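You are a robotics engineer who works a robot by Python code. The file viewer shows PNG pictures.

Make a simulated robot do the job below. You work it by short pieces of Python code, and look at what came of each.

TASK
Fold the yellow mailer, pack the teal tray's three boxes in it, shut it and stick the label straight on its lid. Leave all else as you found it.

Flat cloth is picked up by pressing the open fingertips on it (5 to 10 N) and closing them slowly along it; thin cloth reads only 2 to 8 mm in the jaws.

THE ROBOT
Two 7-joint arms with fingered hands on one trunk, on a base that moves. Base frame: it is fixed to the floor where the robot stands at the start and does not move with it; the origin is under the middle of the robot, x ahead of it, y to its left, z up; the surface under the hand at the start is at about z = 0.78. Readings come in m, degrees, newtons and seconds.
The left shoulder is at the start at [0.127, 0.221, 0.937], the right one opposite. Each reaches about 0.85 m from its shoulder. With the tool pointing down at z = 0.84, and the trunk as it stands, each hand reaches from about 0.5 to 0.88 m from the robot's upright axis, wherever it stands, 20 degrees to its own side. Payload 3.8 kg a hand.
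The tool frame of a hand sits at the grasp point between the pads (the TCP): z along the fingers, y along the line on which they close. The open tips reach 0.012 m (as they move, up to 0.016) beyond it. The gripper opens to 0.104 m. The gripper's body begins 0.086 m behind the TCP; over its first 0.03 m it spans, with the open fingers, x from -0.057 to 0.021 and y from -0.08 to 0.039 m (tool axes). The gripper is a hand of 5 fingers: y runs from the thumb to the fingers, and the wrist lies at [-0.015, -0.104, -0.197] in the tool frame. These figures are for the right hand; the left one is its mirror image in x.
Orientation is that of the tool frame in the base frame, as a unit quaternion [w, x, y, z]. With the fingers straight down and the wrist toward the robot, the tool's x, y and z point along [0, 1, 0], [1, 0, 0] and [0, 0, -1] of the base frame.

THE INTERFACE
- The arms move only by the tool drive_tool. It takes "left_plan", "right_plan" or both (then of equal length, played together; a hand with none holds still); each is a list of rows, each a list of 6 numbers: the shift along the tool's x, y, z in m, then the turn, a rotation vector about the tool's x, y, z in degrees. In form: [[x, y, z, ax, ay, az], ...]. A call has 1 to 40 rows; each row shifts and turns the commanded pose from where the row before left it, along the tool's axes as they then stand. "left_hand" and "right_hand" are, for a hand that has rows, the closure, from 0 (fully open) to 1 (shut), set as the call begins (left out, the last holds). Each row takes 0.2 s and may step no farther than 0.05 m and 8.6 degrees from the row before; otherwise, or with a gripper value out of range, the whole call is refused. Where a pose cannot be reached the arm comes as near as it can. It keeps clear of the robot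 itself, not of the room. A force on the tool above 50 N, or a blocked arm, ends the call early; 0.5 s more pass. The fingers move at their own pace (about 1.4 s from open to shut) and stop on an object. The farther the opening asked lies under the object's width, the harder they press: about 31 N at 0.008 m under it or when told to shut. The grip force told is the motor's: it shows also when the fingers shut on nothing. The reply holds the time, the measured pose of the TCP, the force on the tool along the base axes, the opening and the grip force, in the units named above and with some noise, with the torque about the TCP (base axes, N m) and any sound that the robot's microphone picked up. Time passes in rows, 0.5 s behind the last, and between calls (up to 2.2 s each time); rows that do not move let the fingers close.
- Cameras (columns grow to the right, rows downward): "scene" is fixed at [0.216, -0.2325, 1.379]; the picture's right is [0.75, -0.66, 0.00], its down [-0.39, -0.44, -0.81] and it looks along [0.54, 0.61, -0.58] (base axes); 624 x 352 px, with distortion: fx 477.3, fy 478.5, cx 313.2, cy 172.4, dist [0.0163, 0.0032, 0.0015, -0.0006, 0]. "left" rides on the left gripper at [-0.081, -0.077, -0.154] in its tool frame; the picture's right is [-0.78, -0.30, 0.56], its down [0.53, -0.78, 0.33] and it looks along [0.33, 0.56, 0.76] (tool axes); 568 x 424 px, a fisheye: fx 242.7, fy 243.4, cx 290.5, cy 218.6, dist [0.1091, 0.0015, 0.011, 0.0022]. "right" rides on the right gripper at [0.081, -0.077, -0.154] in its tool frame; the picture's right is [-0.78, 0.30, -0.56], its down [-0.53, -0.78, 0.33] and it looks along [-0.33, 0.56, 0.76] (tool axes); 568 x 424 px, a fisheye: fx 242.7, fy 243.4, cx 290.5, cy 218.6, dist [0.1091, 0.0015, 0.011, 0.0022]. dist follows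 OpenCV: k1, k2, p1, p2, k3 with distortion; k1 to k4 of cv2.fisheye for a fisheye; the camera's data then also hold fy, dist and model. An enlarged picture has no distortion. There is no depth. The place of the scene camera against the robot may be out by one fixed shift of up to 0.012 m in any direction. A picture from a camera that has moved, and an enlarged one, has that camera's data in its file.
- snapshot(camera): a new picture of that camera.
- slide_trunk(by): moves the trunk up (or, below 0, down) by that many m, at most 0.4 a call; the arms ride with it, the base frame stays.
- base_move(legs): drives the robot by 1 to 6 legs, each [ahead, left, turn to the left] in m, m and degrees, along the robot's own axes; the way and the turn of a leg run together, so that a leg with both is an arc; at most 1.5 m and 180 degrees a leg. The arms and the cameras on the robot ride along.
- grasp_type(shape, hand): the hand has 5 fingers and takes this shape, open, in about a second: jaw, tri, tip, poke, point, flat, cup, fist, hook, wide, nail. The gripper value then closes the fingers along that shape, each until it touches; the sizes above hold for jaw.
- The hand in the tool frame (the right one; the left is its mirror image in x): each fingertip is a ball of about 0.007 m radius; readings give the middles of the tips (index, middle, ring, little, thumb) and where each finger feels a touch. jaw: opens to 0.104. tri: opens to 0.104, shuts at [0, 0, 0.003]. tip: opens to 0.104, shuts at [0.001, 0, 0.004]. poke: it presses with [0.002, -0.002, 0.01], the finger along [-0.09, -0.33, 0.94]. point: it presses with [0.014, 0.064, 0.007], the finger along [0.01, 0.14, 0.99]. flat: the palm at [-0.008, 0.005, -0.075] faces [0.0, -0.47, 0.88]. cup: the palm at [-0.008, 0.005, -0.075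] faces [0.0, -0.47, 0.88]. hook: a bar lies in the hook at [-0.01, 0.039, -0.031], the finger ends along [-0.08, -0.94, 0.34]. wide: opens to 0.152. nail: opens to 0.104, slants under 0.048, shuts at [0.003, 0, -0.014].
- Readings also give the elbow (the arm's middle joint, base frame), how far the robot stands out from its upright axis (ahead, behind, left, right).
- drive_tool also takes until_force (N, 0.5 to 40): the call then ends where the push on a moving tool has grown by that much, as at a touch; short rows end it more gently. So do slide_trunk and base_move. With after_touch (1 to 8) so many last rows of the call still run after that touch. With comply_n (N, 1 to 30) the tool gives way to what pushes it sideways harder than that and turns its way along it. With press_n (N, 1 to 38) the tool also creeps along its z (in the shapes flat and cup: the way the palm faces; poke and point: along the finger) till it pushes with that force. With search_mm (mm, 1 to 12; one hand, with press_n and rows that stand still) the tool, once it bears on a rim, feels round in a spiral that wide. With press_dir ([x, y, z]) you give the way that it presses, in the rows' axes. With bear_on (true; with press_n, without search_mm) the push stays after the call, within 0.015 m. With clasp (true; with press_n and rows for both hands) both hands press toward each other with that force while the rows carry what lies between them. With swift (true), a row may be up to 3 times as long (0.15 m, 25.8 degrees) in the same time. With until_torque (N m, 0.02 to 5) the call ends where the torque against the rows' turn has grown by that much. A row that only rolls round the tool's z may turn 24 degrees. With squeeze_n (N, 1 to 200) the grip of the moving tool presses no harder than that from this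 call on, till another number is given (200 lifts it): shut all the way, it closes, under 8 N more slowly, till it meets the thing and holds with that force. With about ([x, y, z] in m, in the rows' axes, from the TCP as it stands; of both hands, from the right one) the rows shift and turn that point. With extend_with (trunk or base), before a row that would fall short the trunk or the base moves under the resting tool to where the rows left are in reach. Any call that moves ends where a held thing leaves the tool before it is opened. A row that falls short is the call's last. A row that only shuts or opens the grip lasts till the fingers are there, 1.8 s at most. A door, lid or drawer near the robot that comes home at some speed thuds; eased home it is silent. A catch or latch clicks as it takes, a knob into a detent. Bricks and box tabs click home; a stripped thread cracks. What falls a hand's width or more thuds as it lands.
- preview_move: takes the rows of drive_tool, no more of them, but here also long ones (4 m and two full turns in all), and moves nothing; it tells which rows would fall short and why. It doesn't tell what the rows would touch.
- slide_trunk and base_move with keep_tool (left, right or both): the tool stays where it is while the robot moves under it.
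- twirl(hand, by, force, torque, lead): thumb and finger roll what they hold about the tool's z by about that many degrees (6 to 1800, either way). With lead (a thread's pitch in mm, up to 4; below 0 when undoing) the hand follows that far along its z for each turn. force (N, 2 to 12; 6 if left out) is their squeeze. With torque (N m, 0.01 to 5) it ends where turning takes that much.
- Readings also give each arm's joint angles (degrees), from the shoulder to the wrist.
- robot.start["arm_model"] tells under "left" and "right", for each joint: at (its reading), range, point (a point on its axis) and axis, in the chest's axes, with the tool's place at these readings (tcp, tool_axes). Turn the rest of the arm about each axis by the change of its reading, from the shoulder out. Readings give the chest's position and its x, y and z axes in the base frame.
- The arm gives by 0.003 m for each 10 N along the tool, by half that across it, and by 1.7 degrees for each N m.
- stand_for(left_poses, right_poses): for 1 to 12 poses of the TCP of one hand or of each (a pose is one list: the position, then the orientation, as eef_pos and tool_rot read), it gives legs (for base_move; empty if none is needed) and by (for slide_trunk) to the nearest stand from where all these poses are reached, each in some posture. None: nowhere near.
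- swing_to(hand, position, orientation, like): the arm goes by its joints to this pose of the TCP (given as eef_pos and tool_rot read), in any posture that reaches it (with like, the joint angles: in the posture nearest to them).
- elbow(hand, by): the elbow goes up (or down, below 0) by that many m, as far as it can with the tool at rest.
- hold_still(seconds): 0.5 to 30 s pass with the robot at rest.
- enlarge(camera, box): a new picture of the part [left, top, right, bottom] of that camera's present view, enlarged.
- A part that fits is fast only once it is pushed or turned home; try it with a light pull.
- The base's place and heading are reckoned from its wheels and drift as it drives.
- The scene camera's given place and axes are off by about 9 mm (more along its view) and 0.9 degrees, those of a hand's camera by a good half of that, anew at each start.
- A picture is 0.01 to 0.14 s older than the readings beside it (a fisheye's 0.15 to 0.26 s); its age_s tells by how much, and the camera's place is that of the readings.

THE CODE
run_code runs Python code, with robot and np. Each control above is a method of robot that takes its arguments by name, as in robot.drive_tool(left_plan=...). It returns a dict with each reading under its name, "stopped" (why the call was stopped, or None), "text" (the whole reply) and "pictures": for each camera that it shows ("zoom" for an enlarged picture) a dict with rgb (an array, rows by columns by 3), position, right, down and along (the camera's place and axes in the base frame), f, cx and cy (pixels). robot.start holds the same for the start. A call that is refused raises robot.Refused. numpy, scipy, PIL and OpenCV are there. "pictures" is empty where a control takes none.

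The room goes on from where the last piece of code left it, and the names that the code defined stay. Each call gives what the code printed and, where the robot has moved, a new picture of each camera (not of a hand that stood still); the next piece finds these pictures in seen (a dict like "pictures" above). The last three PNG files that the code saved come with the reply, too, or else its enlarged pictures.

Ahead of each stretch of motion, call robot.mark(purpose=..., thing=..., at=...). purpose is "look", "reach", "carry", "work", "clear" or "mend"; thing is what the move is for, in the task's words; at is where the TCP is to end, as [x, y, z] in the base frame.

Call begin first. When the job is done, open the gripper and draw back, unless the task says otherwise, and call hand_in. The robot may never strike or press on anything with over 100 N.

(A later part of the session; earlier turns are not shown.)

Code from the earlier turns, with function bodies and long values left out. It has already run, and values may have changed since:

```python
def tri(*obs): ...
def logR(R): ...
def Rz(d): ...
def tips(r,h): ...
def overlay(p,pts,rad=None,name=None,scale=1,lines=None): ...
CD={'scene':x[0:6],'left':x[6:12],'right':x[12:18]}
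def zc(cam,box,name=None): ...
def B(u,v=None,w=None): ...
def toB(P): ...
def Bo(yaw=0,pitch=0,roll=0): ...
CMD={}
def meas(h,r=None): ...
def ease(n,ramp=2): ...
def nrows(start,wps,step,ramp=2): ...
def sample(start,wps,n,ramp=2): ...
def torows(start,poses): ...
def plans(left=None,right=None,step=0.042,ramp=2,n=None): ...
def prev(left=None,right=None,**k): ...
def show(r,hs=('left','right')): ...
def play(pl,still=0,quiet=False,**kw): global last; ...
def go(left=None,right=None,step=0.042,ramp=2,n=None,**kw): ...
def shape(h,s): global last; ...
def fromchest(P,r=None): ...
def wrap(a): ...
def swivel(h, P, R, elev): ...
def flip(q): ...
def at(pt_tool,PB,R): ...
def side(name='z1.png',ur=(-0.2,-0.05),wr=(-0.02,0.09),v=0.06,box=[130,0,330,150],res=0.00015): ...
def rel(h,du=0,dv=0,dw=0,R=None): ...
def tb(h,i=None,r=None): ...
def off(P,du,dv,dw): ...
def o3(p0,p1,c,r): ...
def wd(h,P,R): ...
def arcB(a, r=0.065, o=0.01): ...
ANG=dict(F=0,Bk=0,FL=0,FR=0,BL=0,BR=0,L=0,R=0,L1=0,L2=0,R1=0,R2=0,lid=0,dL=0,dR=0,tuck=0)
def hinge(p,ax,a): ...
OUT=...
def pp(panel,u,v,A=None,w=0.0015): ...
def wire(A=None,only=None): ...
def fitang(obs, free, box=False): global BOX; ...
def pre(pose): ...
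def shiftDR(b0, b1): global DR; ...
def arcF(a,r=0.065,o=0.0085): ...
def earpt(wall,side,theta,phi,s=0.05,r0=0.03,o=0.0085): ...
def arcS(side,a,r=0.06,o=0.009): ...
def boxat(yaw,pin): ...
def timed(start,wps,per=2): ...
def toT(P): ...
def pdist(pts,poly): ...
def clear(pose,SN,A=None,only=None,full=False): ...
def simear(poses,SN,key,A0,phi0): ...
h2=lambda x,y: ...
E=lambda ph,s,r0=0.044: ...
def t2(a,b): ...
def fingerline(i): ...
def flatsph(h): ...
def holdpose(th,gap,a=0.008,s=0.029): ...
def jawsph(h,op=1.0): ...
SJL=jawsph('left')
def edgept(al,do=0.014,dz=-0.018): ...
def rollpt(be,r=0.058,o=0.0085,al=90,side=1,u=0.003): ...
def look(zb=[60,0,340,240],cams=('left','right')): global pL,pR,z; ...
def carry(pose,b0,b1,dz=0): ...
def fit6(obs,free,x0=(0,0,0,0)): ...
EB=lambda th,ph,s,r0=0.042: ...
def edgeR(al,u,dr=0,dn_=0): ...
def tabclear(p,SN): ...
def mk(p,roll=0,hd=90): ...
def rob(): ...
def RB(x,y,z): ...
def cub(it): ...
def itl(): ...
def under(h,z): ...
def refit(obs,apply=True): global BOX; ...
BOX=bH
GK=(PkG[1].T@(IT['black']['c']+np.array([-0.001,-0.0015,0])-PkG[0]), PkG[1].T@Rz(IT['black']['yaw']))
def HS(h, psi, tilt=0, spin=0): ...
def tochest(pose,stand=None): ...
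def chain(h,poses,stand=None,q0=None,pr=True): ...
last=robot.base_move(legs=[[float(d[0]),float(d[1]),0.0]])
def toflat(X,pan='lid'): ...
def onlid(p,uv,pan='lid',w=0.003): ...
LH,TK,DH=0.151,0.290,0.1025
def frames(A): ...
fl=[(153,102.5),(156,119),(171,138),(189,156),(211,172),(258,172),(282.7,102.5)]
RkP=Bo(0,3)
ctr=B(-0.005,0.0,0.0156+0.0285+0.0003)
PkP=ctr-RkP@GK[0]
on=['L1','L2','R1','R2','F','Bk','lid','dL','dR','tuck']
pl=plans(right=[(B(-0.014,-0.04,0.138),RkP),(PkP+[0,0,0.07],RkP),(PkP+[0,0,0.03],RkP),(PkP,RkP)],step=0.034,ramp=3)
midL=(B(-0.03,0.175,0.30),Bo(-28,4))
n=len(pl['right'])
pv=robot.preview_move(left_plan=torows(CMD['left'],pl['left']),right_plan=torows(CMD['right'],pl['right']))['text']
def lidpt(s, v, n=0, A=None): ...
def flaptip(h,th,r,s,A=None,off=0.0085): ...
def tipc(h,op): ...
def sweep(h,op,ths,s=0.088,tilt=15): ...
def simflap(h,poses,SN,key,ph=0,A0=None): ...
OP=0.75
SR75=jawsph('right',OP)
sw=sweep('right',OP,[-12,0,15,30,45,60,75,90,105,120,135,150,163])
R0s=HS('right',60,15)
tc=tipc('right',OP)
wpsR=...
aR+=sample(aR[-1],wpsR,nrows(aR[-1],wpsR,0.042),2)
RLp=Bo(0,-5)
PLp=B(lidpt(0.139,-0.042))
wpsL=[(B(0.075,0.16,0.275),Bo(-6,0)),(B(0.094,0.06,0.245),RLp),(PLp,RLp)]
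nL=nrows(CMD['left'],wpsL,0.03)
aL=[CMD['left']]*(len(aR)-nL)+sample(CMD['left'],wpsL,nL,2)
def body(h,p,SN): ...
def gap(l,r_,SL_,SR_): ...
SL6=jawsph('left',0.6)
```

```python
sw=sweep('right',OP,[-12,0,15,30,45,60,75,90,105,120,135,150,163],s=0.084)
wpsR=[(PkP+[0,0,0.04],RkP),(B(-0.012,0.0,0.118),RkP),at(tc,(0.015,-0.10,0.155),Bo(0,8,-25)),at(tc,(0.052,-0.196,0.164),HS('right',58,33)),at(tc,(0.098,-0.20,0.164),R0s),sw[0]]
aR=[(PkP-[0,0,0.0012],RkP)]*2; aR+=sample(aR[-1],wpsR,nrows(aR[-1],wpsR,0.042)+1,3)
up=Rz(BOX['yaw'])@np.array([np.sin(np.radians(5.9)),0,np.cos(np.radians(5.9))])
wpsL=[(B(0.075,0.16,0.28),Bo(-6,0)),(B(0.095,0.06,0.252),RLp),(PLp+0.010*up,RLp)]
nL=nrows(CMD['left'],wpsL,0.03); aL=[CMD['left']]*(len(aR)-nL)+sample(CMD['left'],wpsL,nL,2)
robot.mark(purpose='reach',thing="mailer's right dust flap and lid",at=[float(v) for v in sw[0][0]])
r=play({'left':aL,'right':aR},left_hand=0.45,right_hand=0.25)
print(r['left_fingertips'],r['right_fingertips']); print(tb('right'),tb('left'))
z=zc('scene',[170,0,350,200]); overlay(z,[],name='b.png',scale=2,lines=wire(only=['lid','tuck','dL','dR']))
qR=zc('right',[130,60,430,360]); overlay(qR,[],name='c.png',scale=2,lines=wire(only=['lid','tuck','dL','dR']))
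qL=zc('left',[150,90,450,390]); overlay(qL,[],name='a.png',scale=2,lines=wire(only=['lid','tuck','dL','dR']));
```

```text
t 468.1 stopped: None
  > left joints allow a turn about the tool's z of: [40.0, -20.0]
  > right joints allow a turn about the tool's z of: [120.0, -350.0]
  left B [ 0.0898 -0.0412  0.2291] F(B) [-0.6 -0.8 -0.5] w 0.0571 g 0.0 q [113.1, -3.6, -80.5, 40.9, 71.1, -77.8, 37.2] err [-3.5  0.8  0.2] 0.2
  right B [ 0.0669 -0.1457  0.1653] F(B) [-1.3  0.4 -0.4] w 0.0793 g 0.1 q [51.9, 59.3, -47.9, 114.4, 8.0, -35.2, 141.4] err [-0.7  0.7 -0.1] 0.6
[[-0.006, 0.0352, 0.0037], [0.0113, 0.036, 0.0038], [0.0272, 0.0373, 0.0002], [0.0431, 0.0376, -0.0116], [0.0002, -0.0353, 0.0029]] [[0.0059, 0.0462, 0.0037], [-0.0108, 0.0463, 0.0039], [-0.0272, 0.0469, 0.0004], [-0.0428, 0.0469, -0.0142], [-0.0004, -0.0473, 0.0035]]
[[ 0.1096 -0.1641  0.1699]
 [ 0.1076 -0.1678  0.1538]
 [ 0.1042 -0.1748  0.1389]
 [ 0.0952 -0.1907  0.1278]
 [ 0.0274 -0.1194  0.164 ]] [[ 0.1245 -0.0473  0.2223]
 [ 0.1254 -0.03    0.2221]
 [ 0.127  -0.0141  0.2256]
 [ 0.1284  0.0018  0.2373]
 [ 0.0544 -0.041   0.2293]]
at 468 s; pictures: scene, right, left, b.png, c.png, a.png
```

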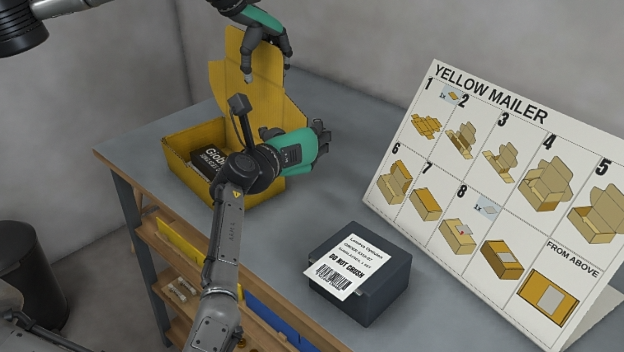

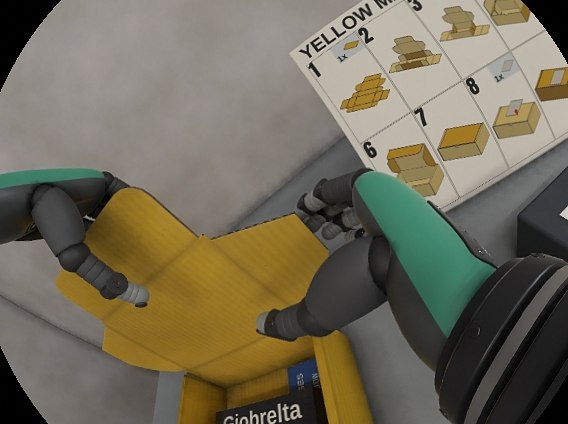

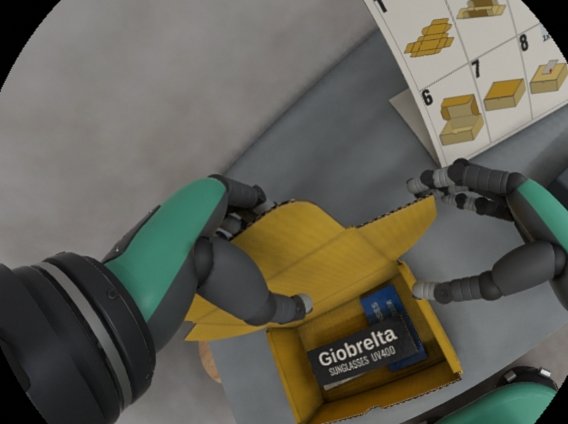

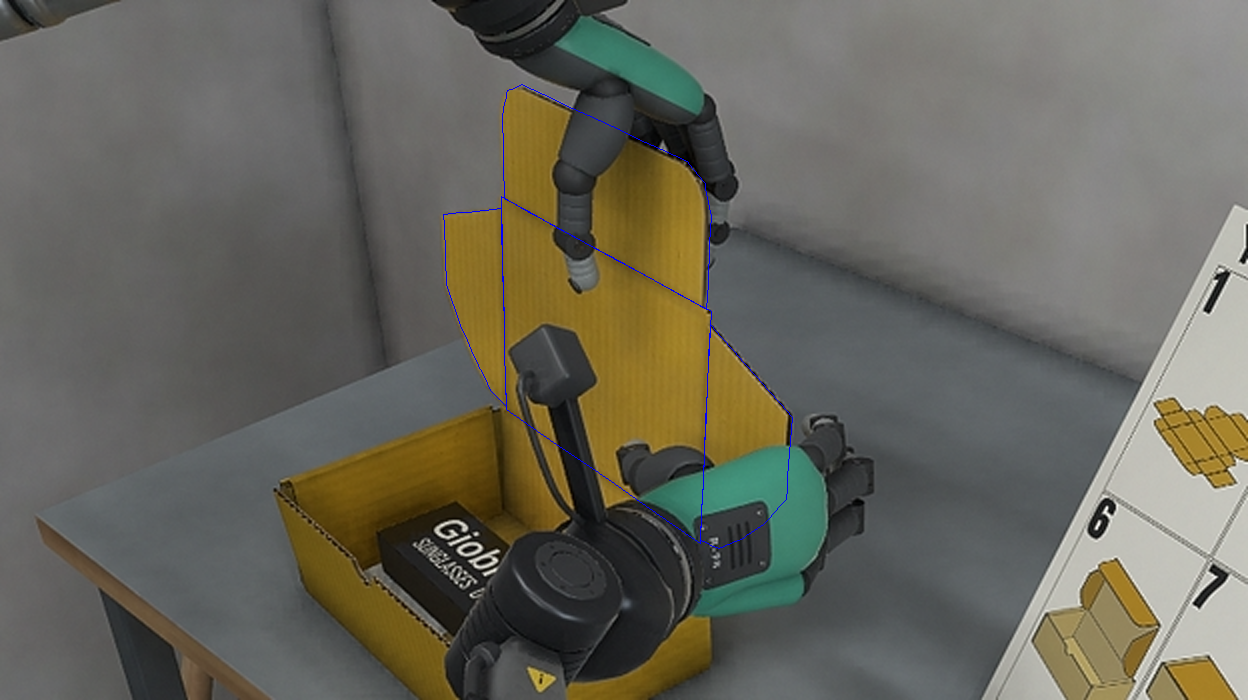

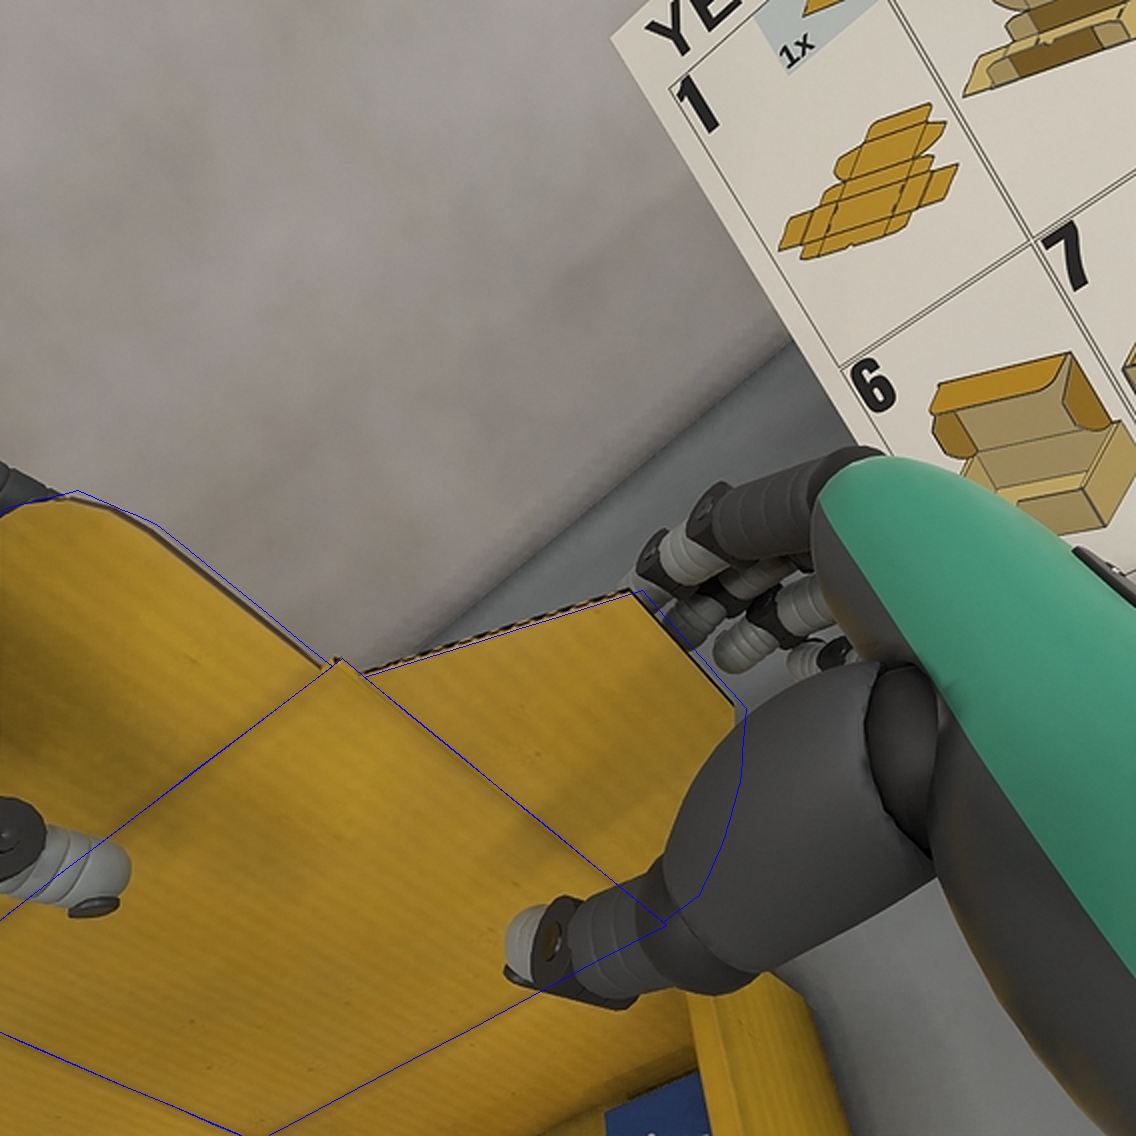

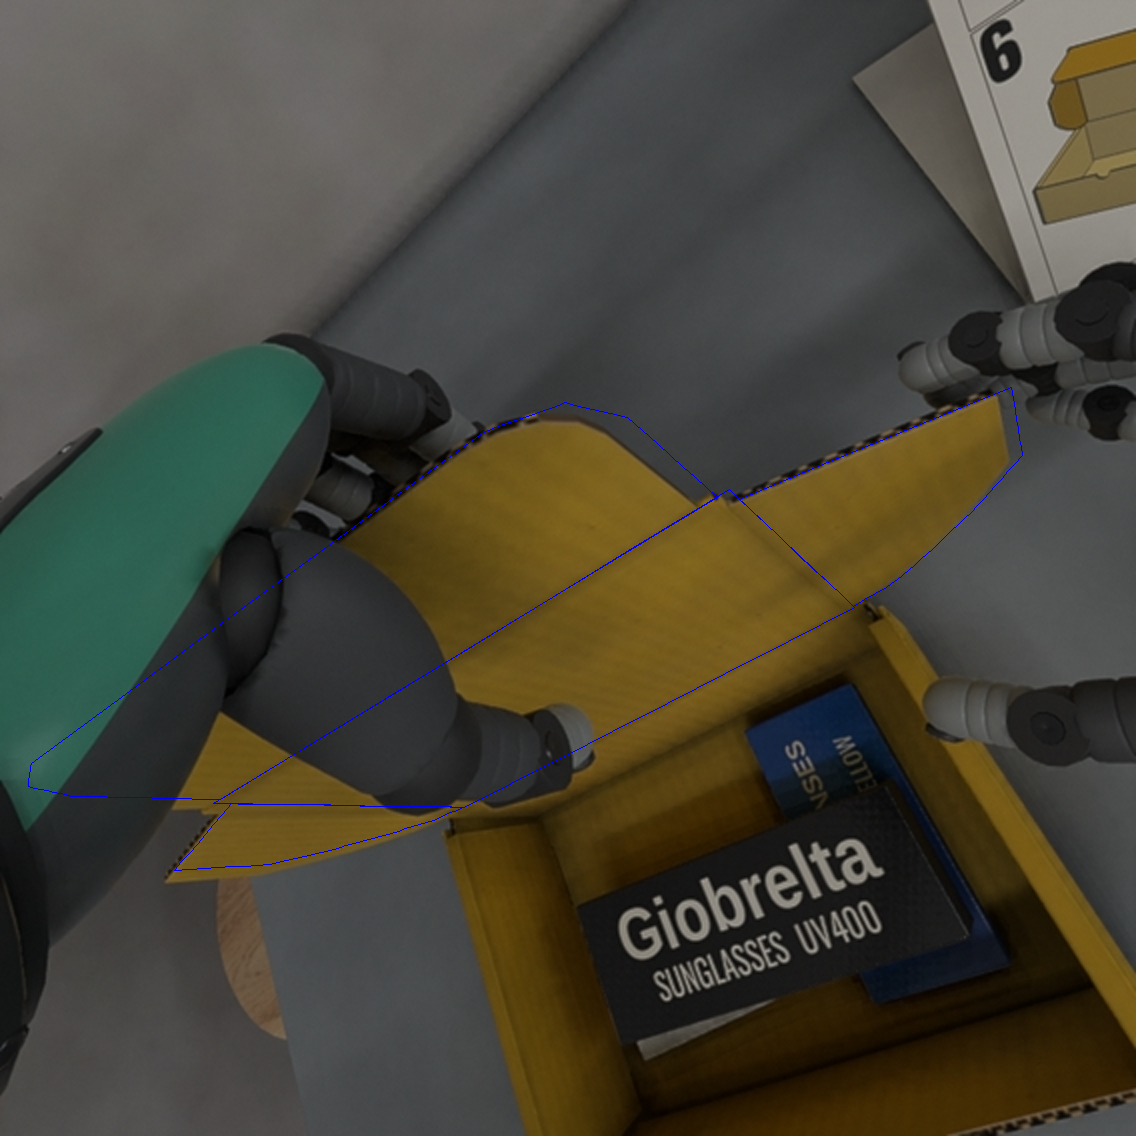

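```python
robot.mark(purpose='reach',thing="mailer's lid",at=[float(v) for v in PLp])
r=go(left=[(PLp,RLp)],n=2,until_force=2.5)
r=play({'left':[]},still=2,left_hand=1.0,squeeze_n=28)
print(r['left_fingertips'],tb('left'))
z=zc('scene',[170,0,350,200]); overlay(z,[],name='b.png',scale=2,lines=wire(only=['lid','tuck','dL','dR','F']))
qR=zc('right',[20,130,330,420]); overlay(qR,[],name='c.png',scale=2,lines=wire(only=['lid','tuck','dL','dR']))
```

```text
t 468.9 stopped: None
  > left joints allow a turn about the tool's z of: [40.0, -30.0]
  left B [ 0.0923 -0.0417  0.2183] F(B) [-0.4  0.2 -0.8] w 0.0571 g 0.0 q [112.0, -2.8, -80.8, 42.6, 70.4, -77.2, 38.1] err [ 0.   0.3 -0.7] 0.2
t 471.6 stopped: None
  > left_mean force: [-0.02, 0.1, 0.03]
  > left_touch: [[-0.0069, 0.0009, 0.0041], [0.0116, -0.0005, 0.0029], [0.0275, -0.0016, 0.0013], [0.0427, -0.0026, -0.0117], [0.0002, -0.0042, 0.0035]]
  > right_mean force: [0.1, -0.06, 0.02]
  > left joints allow a turn about the tool's z of: [40.0, -30.0]
  left B [ 0.0924 -0.0414  0.2179] F(B) [-0.3  1.2  0. ] w 0.0 g 28.2 q [112.0, -2.8, -80.8, 42.6, 70.5, -77.3, 37.9] err [ 0.1  0.6 -1.1] 0.3
[[-0.007, 0.0024, 0.0041], [0.0121, 0.0045, 0.0029], [0.0281, 0.0032, 0.0013], [0.0431, 0.0019, -0.0127], [-0.0015, -0.0079, 0.0031]] [[ 0.0944 -0.0484  0.2136]
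 [ 0.0967 -0.0293  0.2146]
 [ 0.0956 -0.0133  0.2163]
 [ 0.0956  0.0017  0.2304]
 [ 0.0843 -0.0428  0.2155]]
at 472 s; pictures: scene, left, b.png, c.png
```

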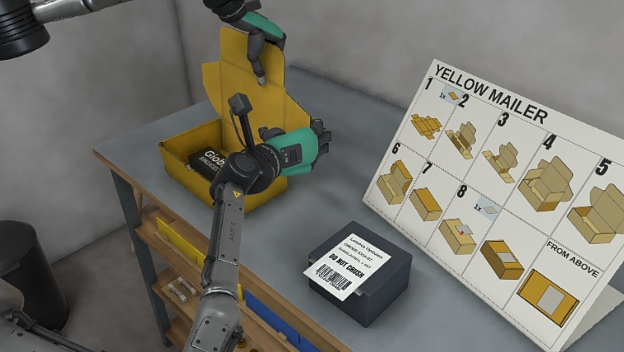

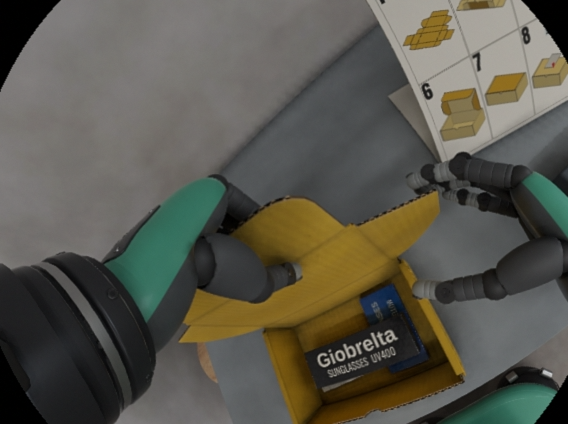

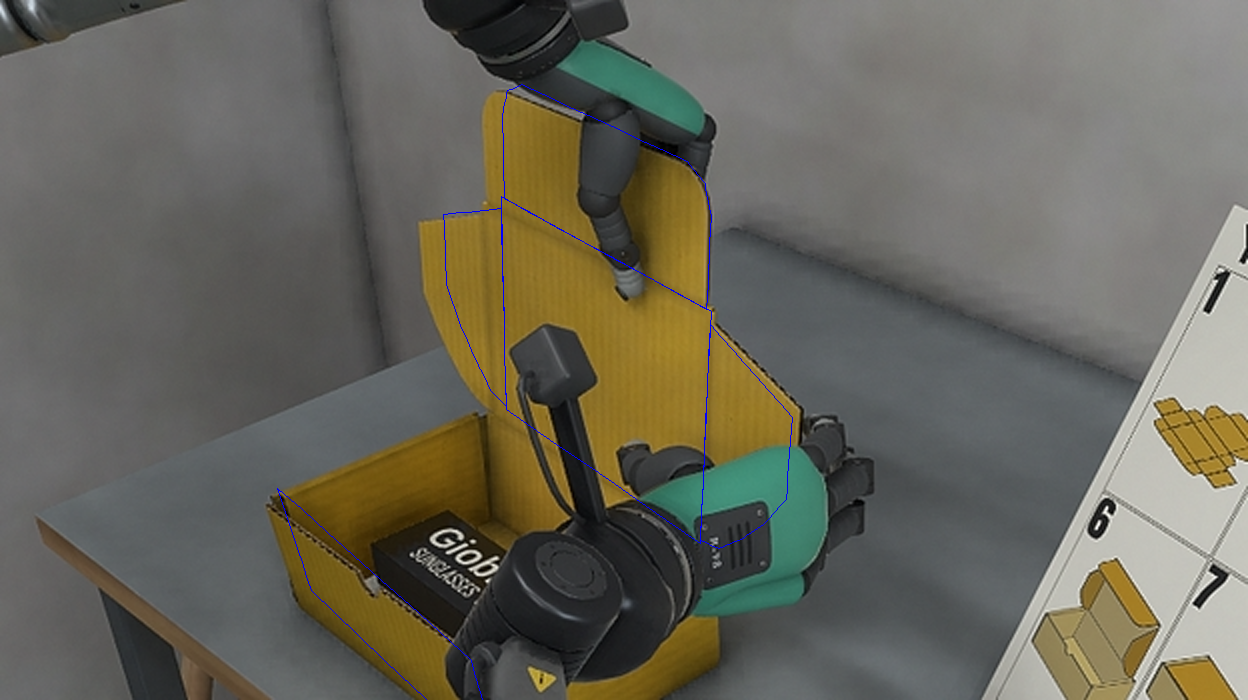

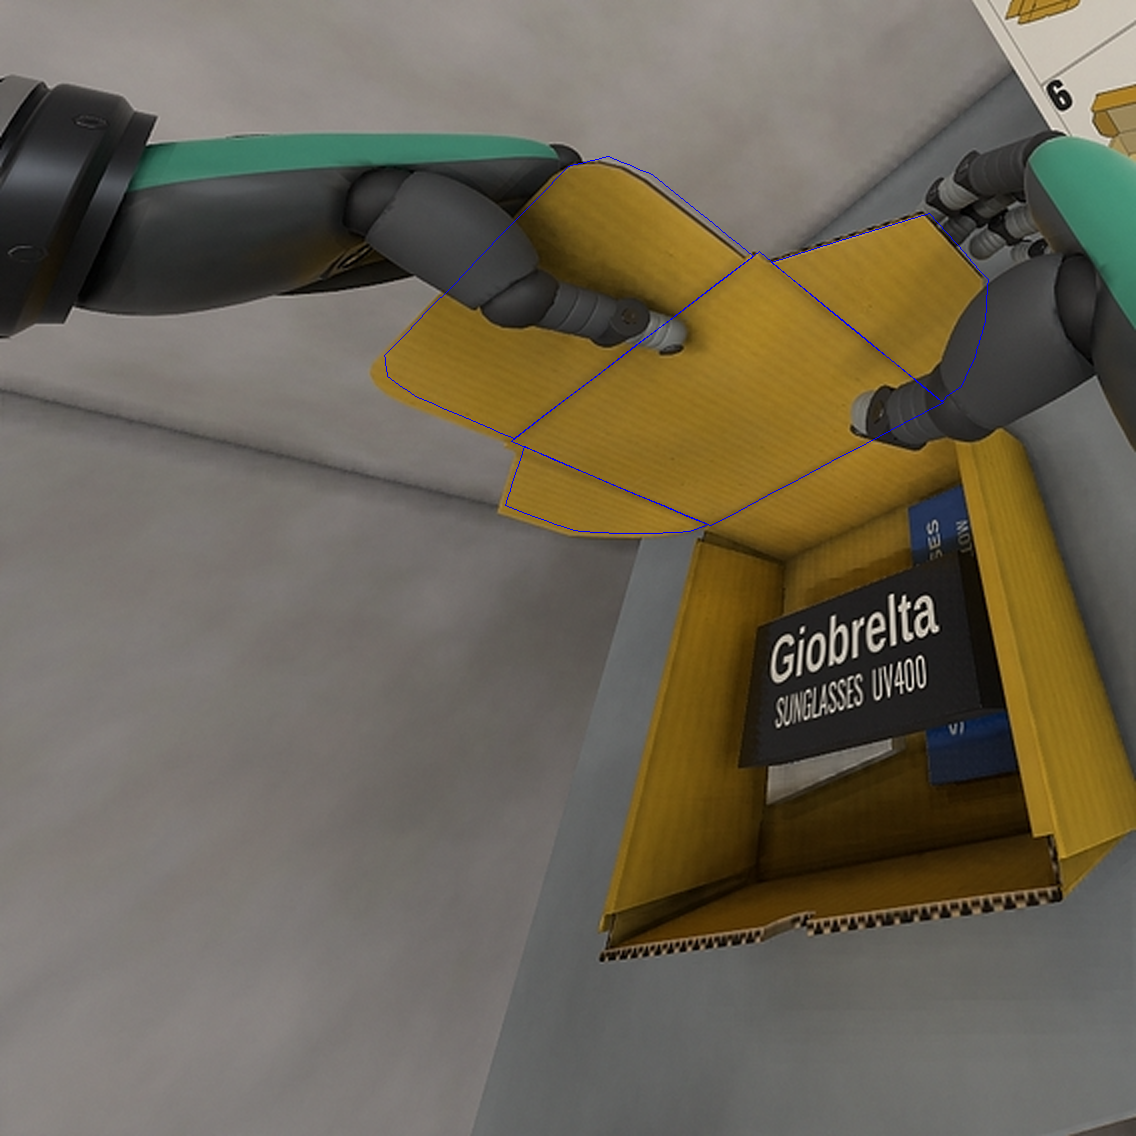

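```python
obs=[(z,h2(269,507),'F',-149.5,110.7),(z,h2(485,203),'lid',290,102.5),(z,h2(419,222),'dL',258,172),(z,h2(801,411),'dR',258,-171),
(qR,h2(602,958),'F',-149.5,110.7),(qR,h2(1059,896),'F',-149.5,-110.7),(qR,h2(927,214),'dR',258,-171),(qR,h2(499,511),'dL',258,172),(qR,h2(752,255),'lid',290,-102.5)]
Bprev=dict(BOX)
fitang(obs,['lid'],box=True); print(BOX,toB(meas('left')[0]),lidpt(0.139,-0.04))
```

```text
{'lid': -1.1} [-3.4943 -0.9675  1.9762] res mm [7.4 3.4 6.8 4.9 4.7 5.2 1.8 6.5 1.4]
{'c': array([0.6249, 0.4806, 0.78  ]), 'yaw': np.float64(-1.4001273542995196)} [ 0.0944 -0.0435  0.2179] [ 0.0921 -0.04    0.219 ]
at 472 s; pictures: none, as the robot has not moved
```

```python
qL=zc('left',[170,170,480,424]); overlay(qL,[],name='a.png',scale=2)
for ob in (obs[:4],obs[4:]):
    BOX=dict(Bprev); fitang(ob,[],box=True)
BOX=dict(Bprev)
print(CD)
```

```text
{} [-5.4059 -7.8828  4.232 ] res mm [1.4 0.9 0.5 1.4]
{} [-2.0487  1.0925  0.2865] res mm [0.6 0.9 1.8 0.8 1.5]
{'scene': array([-0.003 , -0.0056,  0.0023, -0.0009, -0.007 , -0.0096]), 'left': array([ 0.0032,  0.001 , -0.0128, -0.0053,  0.0047,  0.0025]), 'right': array([-0.0007,  0.0019,  0.0018, -0.007 , -0.0052, -0.0036])}
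at 472 s; pictures: a.png
```

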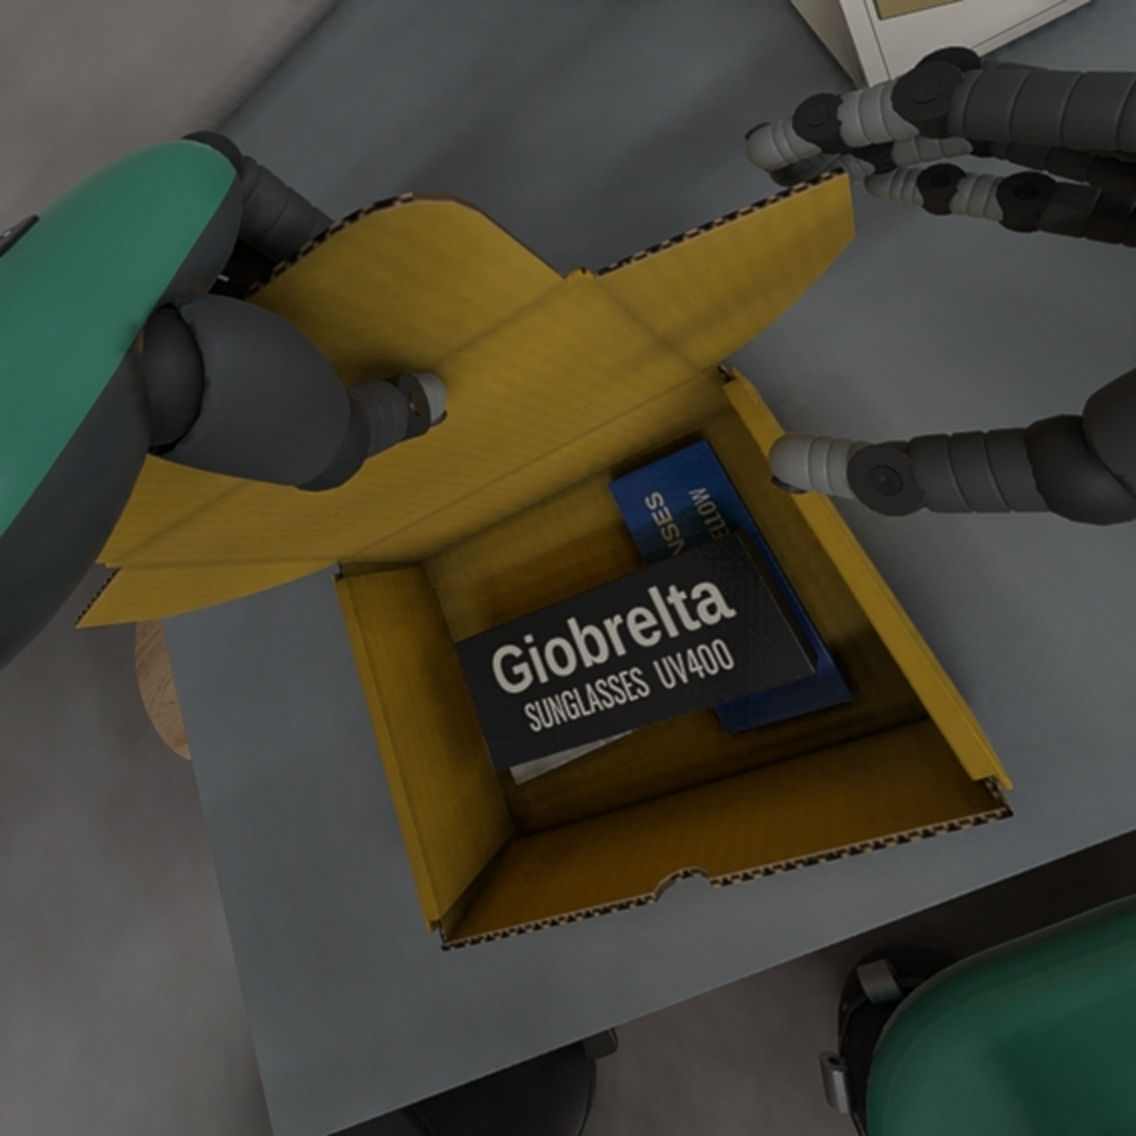

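```python
obL=[(qL,h2(443,947),'F',-149.5,110.7),(qL,h2(1011,814),'F',-149.5,-110.7),(qL,h2(849,173),'dR',258,-171),(qL,h2(77,627),'dL',258,172),(qL,h2(581,270),'lid',290,-102.5)]
BOX=dict(Bprev); fitang(obL,[],box=True); print(BOX)
BOX=dict(Bprev)
# right index tip as seen by the left and the scene camera
print(tb('right',0),toB(tri((qL,h2(771,148)),(z,h2(818,428)))[0]),toB(tri((qL,h2(797,460)),(z,h2(634,452)))[0]),tb('right',4))
print(tb('left',4),toB(tri((qR,h2(668,333)),(z,h2(629,283)))[0]))
overlay(qR,tips(last,'left'),name='c.png',scale=2,rad=0.007); overlay(qL,tips(last,'right'),name='a.png',scale=2,rad=0.007); overlay(z,list(tips(last,'right'))+list(tips(last,'left')),name='b.png',scale=2,rad=0.007);
```

```text
{} [-4.8894 -0.2726  0.216 ] res mm [0.6 1.3 1.5 0.7 1.3]
{'c': array([0.6235, 0.4813, 0.78  ]), 'yaw': np.float64(-3.160321995711584)}
[ 0.1098 -0.164   0.1697] [ 0.1098 -0.1654  0.1696] [ 0.0264 -0.1196  0.167 ] [ 0.0276 -0.1193  0.1638]
[ 0.0843 -0.0428  0.2155] [ 0.0774 -0.0484  0.2201]
at 472 s; pictures: c.png, a.png, b.png
```

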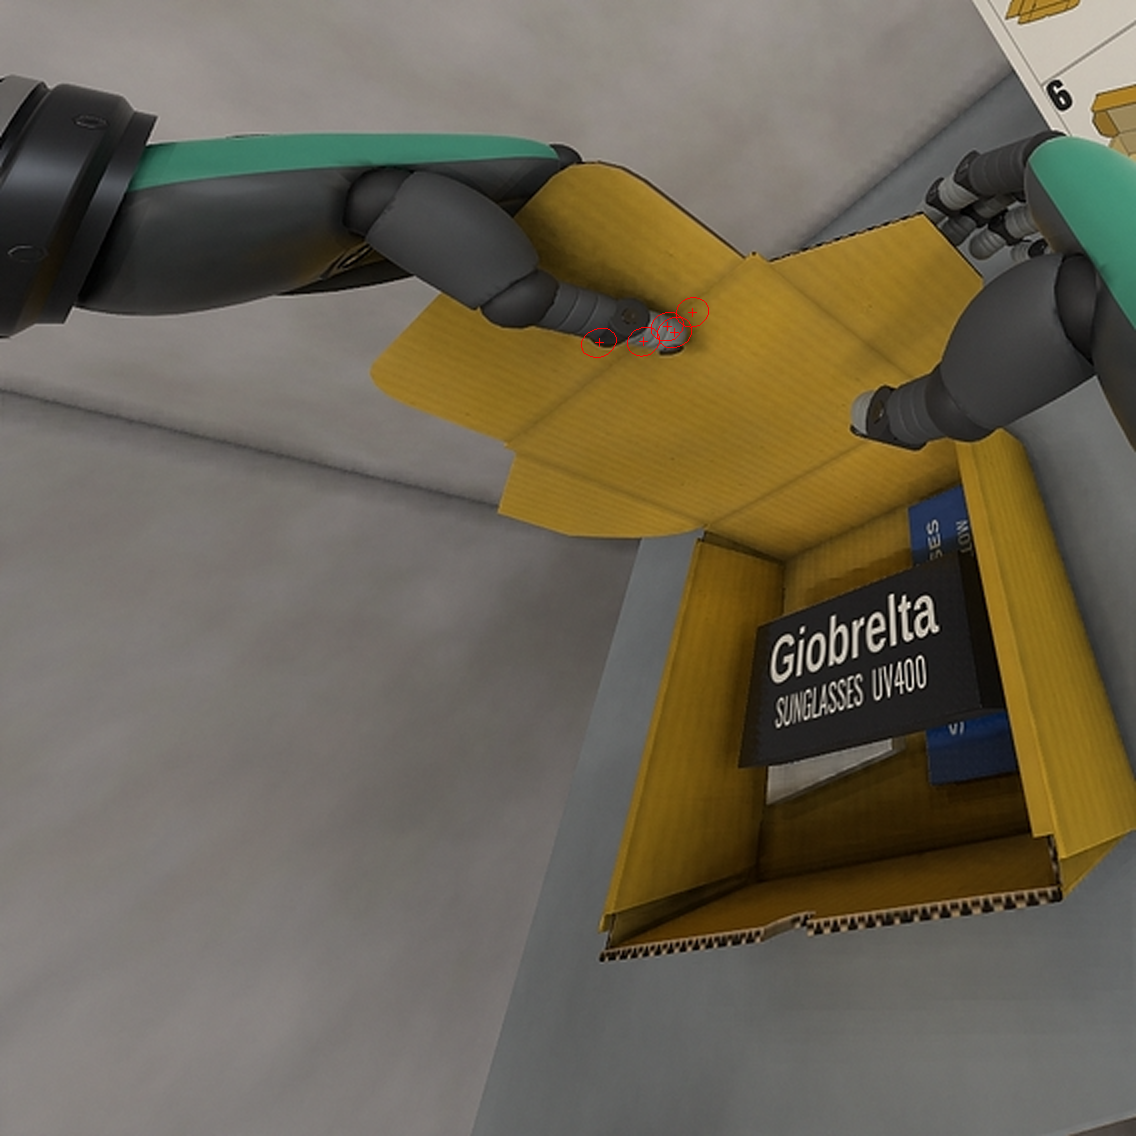

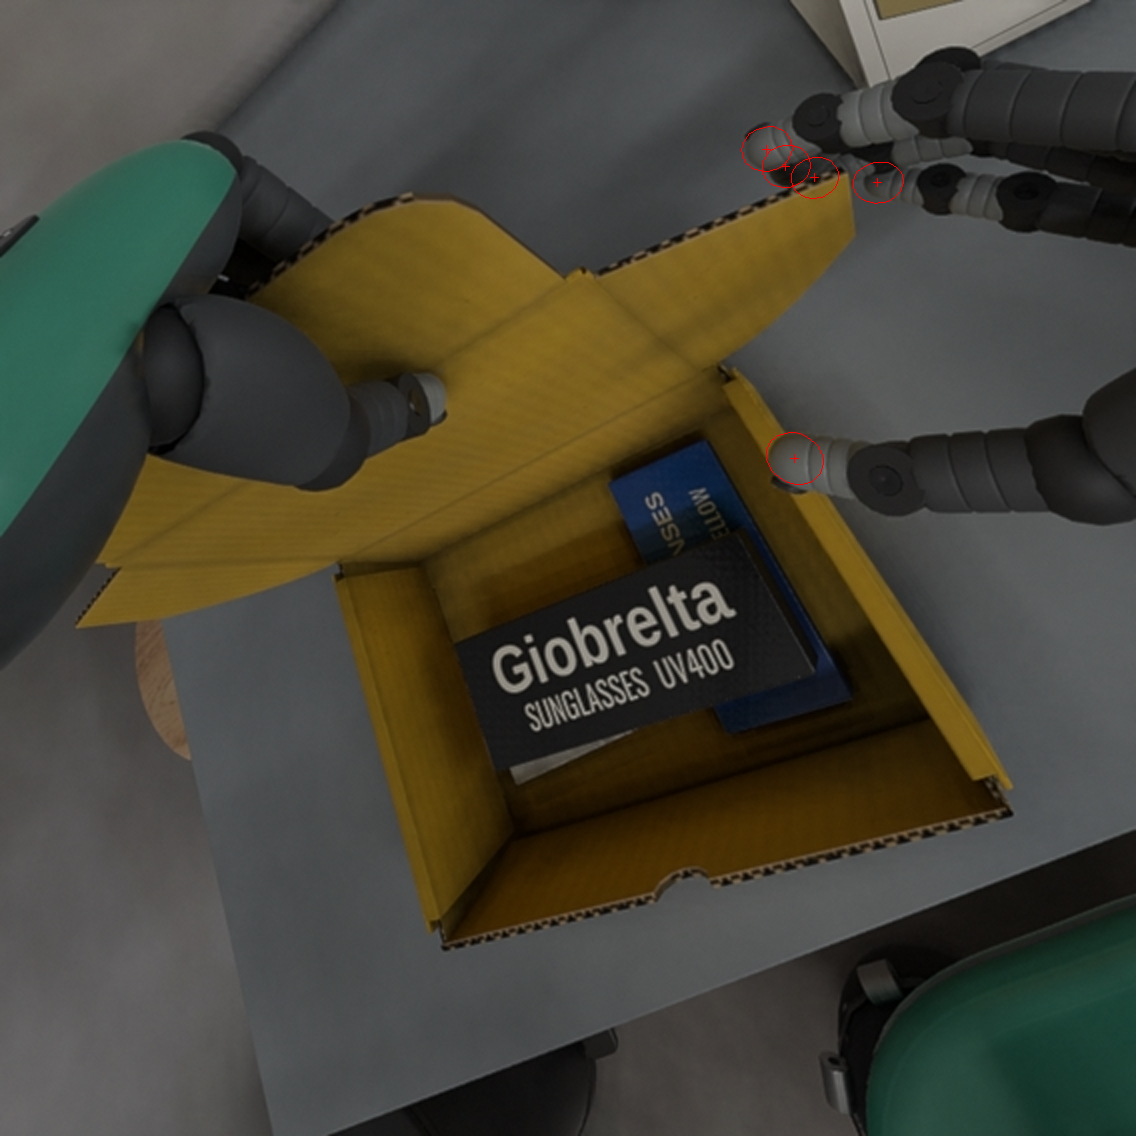

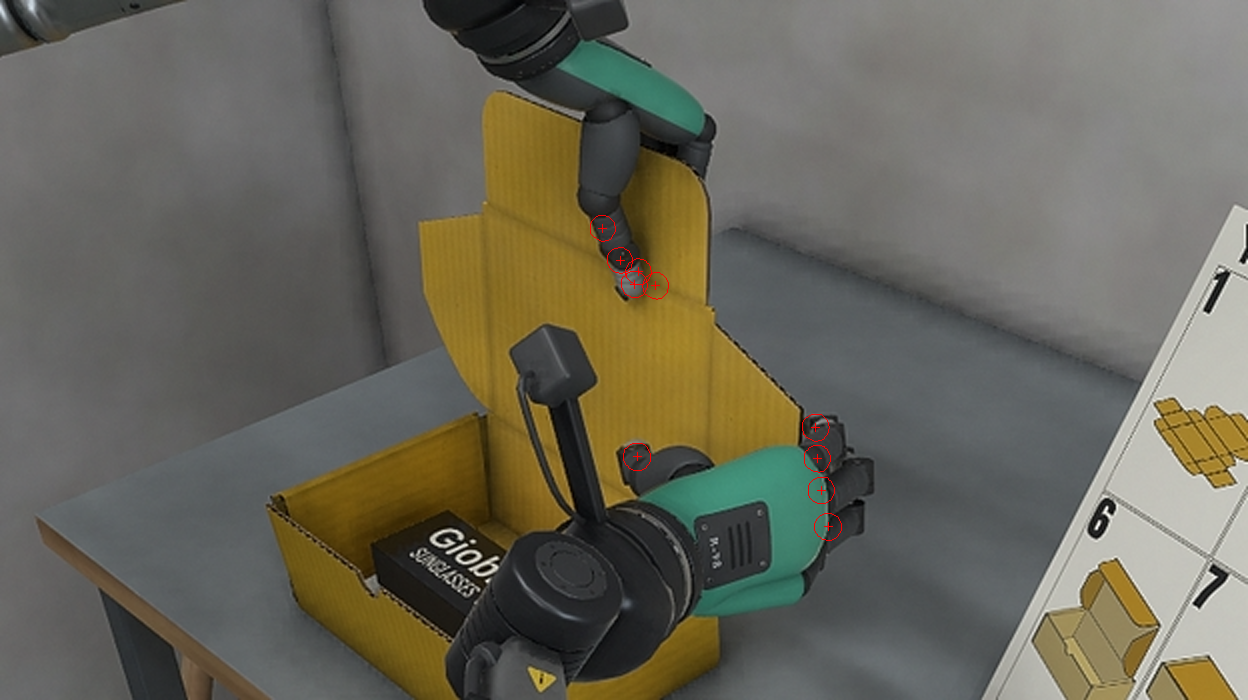

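```python
print(qL.get('age_s'),qR.get('age_s'),z.get('age_s'))
def settle(t=0.5):
    global last
    last=robot.hold_still(seconds=t)
settle(); show(last); print(last['left_fingertips'])
z=zc('scene',[170,0,350,200]); overlay(z,[],name='b.png',scale=2,lines=wire(only=['lid','tuck','dL','dR','F']))
qR=zc('right',[20,130,330,420]); overlay(qR,[],name='c.png',scale=2,lines=wire(only=['lid','tuck','dL','dR','F']))
qL=zc('left',[170,170,480,424]); overlay(qL,[],name='a.png',scale=2,lines=wire(only=['lid','tuck','dL','dR','F']));
```

```text
0.23 0.203 0.037
t 472.2 stopped: None
  > left_mean force: [-0.09, 0.32, 0.0]
  > left_touch: [[-0.0067, -0.0002, 0.0054], [0.0112, -0.0008, 0.0025], [0.0272, -0.0032, -0.0006], [0.042, -0.0046, -0.0123], [0.0001, -0.0029, 0.0031]]
  > right_mean force: [0.06, 0.03, -0.34]
  left B [ 0.0906 -0.0407  0.2177] F(B) [-0.3  0.6 -0.1] w 0.0 g 28.5 q [111.9, -2.7, -80.7, 42.7, 70.5, -77.1, 38.1] err [-1.7  1.3 -1.3] 0.4
  right B [ 0.0671 -0.1456  0.1653] F(B) [ 0.7  0.  -1. ] w 0.0793 g 0.2 q [51.9, 59.3, -47.9, 114.4, 8.0, -35.2, 141.4] err [-0.5  0.7 -0.1] 0.6
[[-0.007, 0.0036, 0.0047], [0.0119, 0.0024, 0.003], [0.0281, 0.0026, 0.0], [0.0417, 0.0006, -0.0132], [-0.0015, -0.0079, 0.0031]]
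at 472 s; pictures: scene, b.png, c.png, a.png
```

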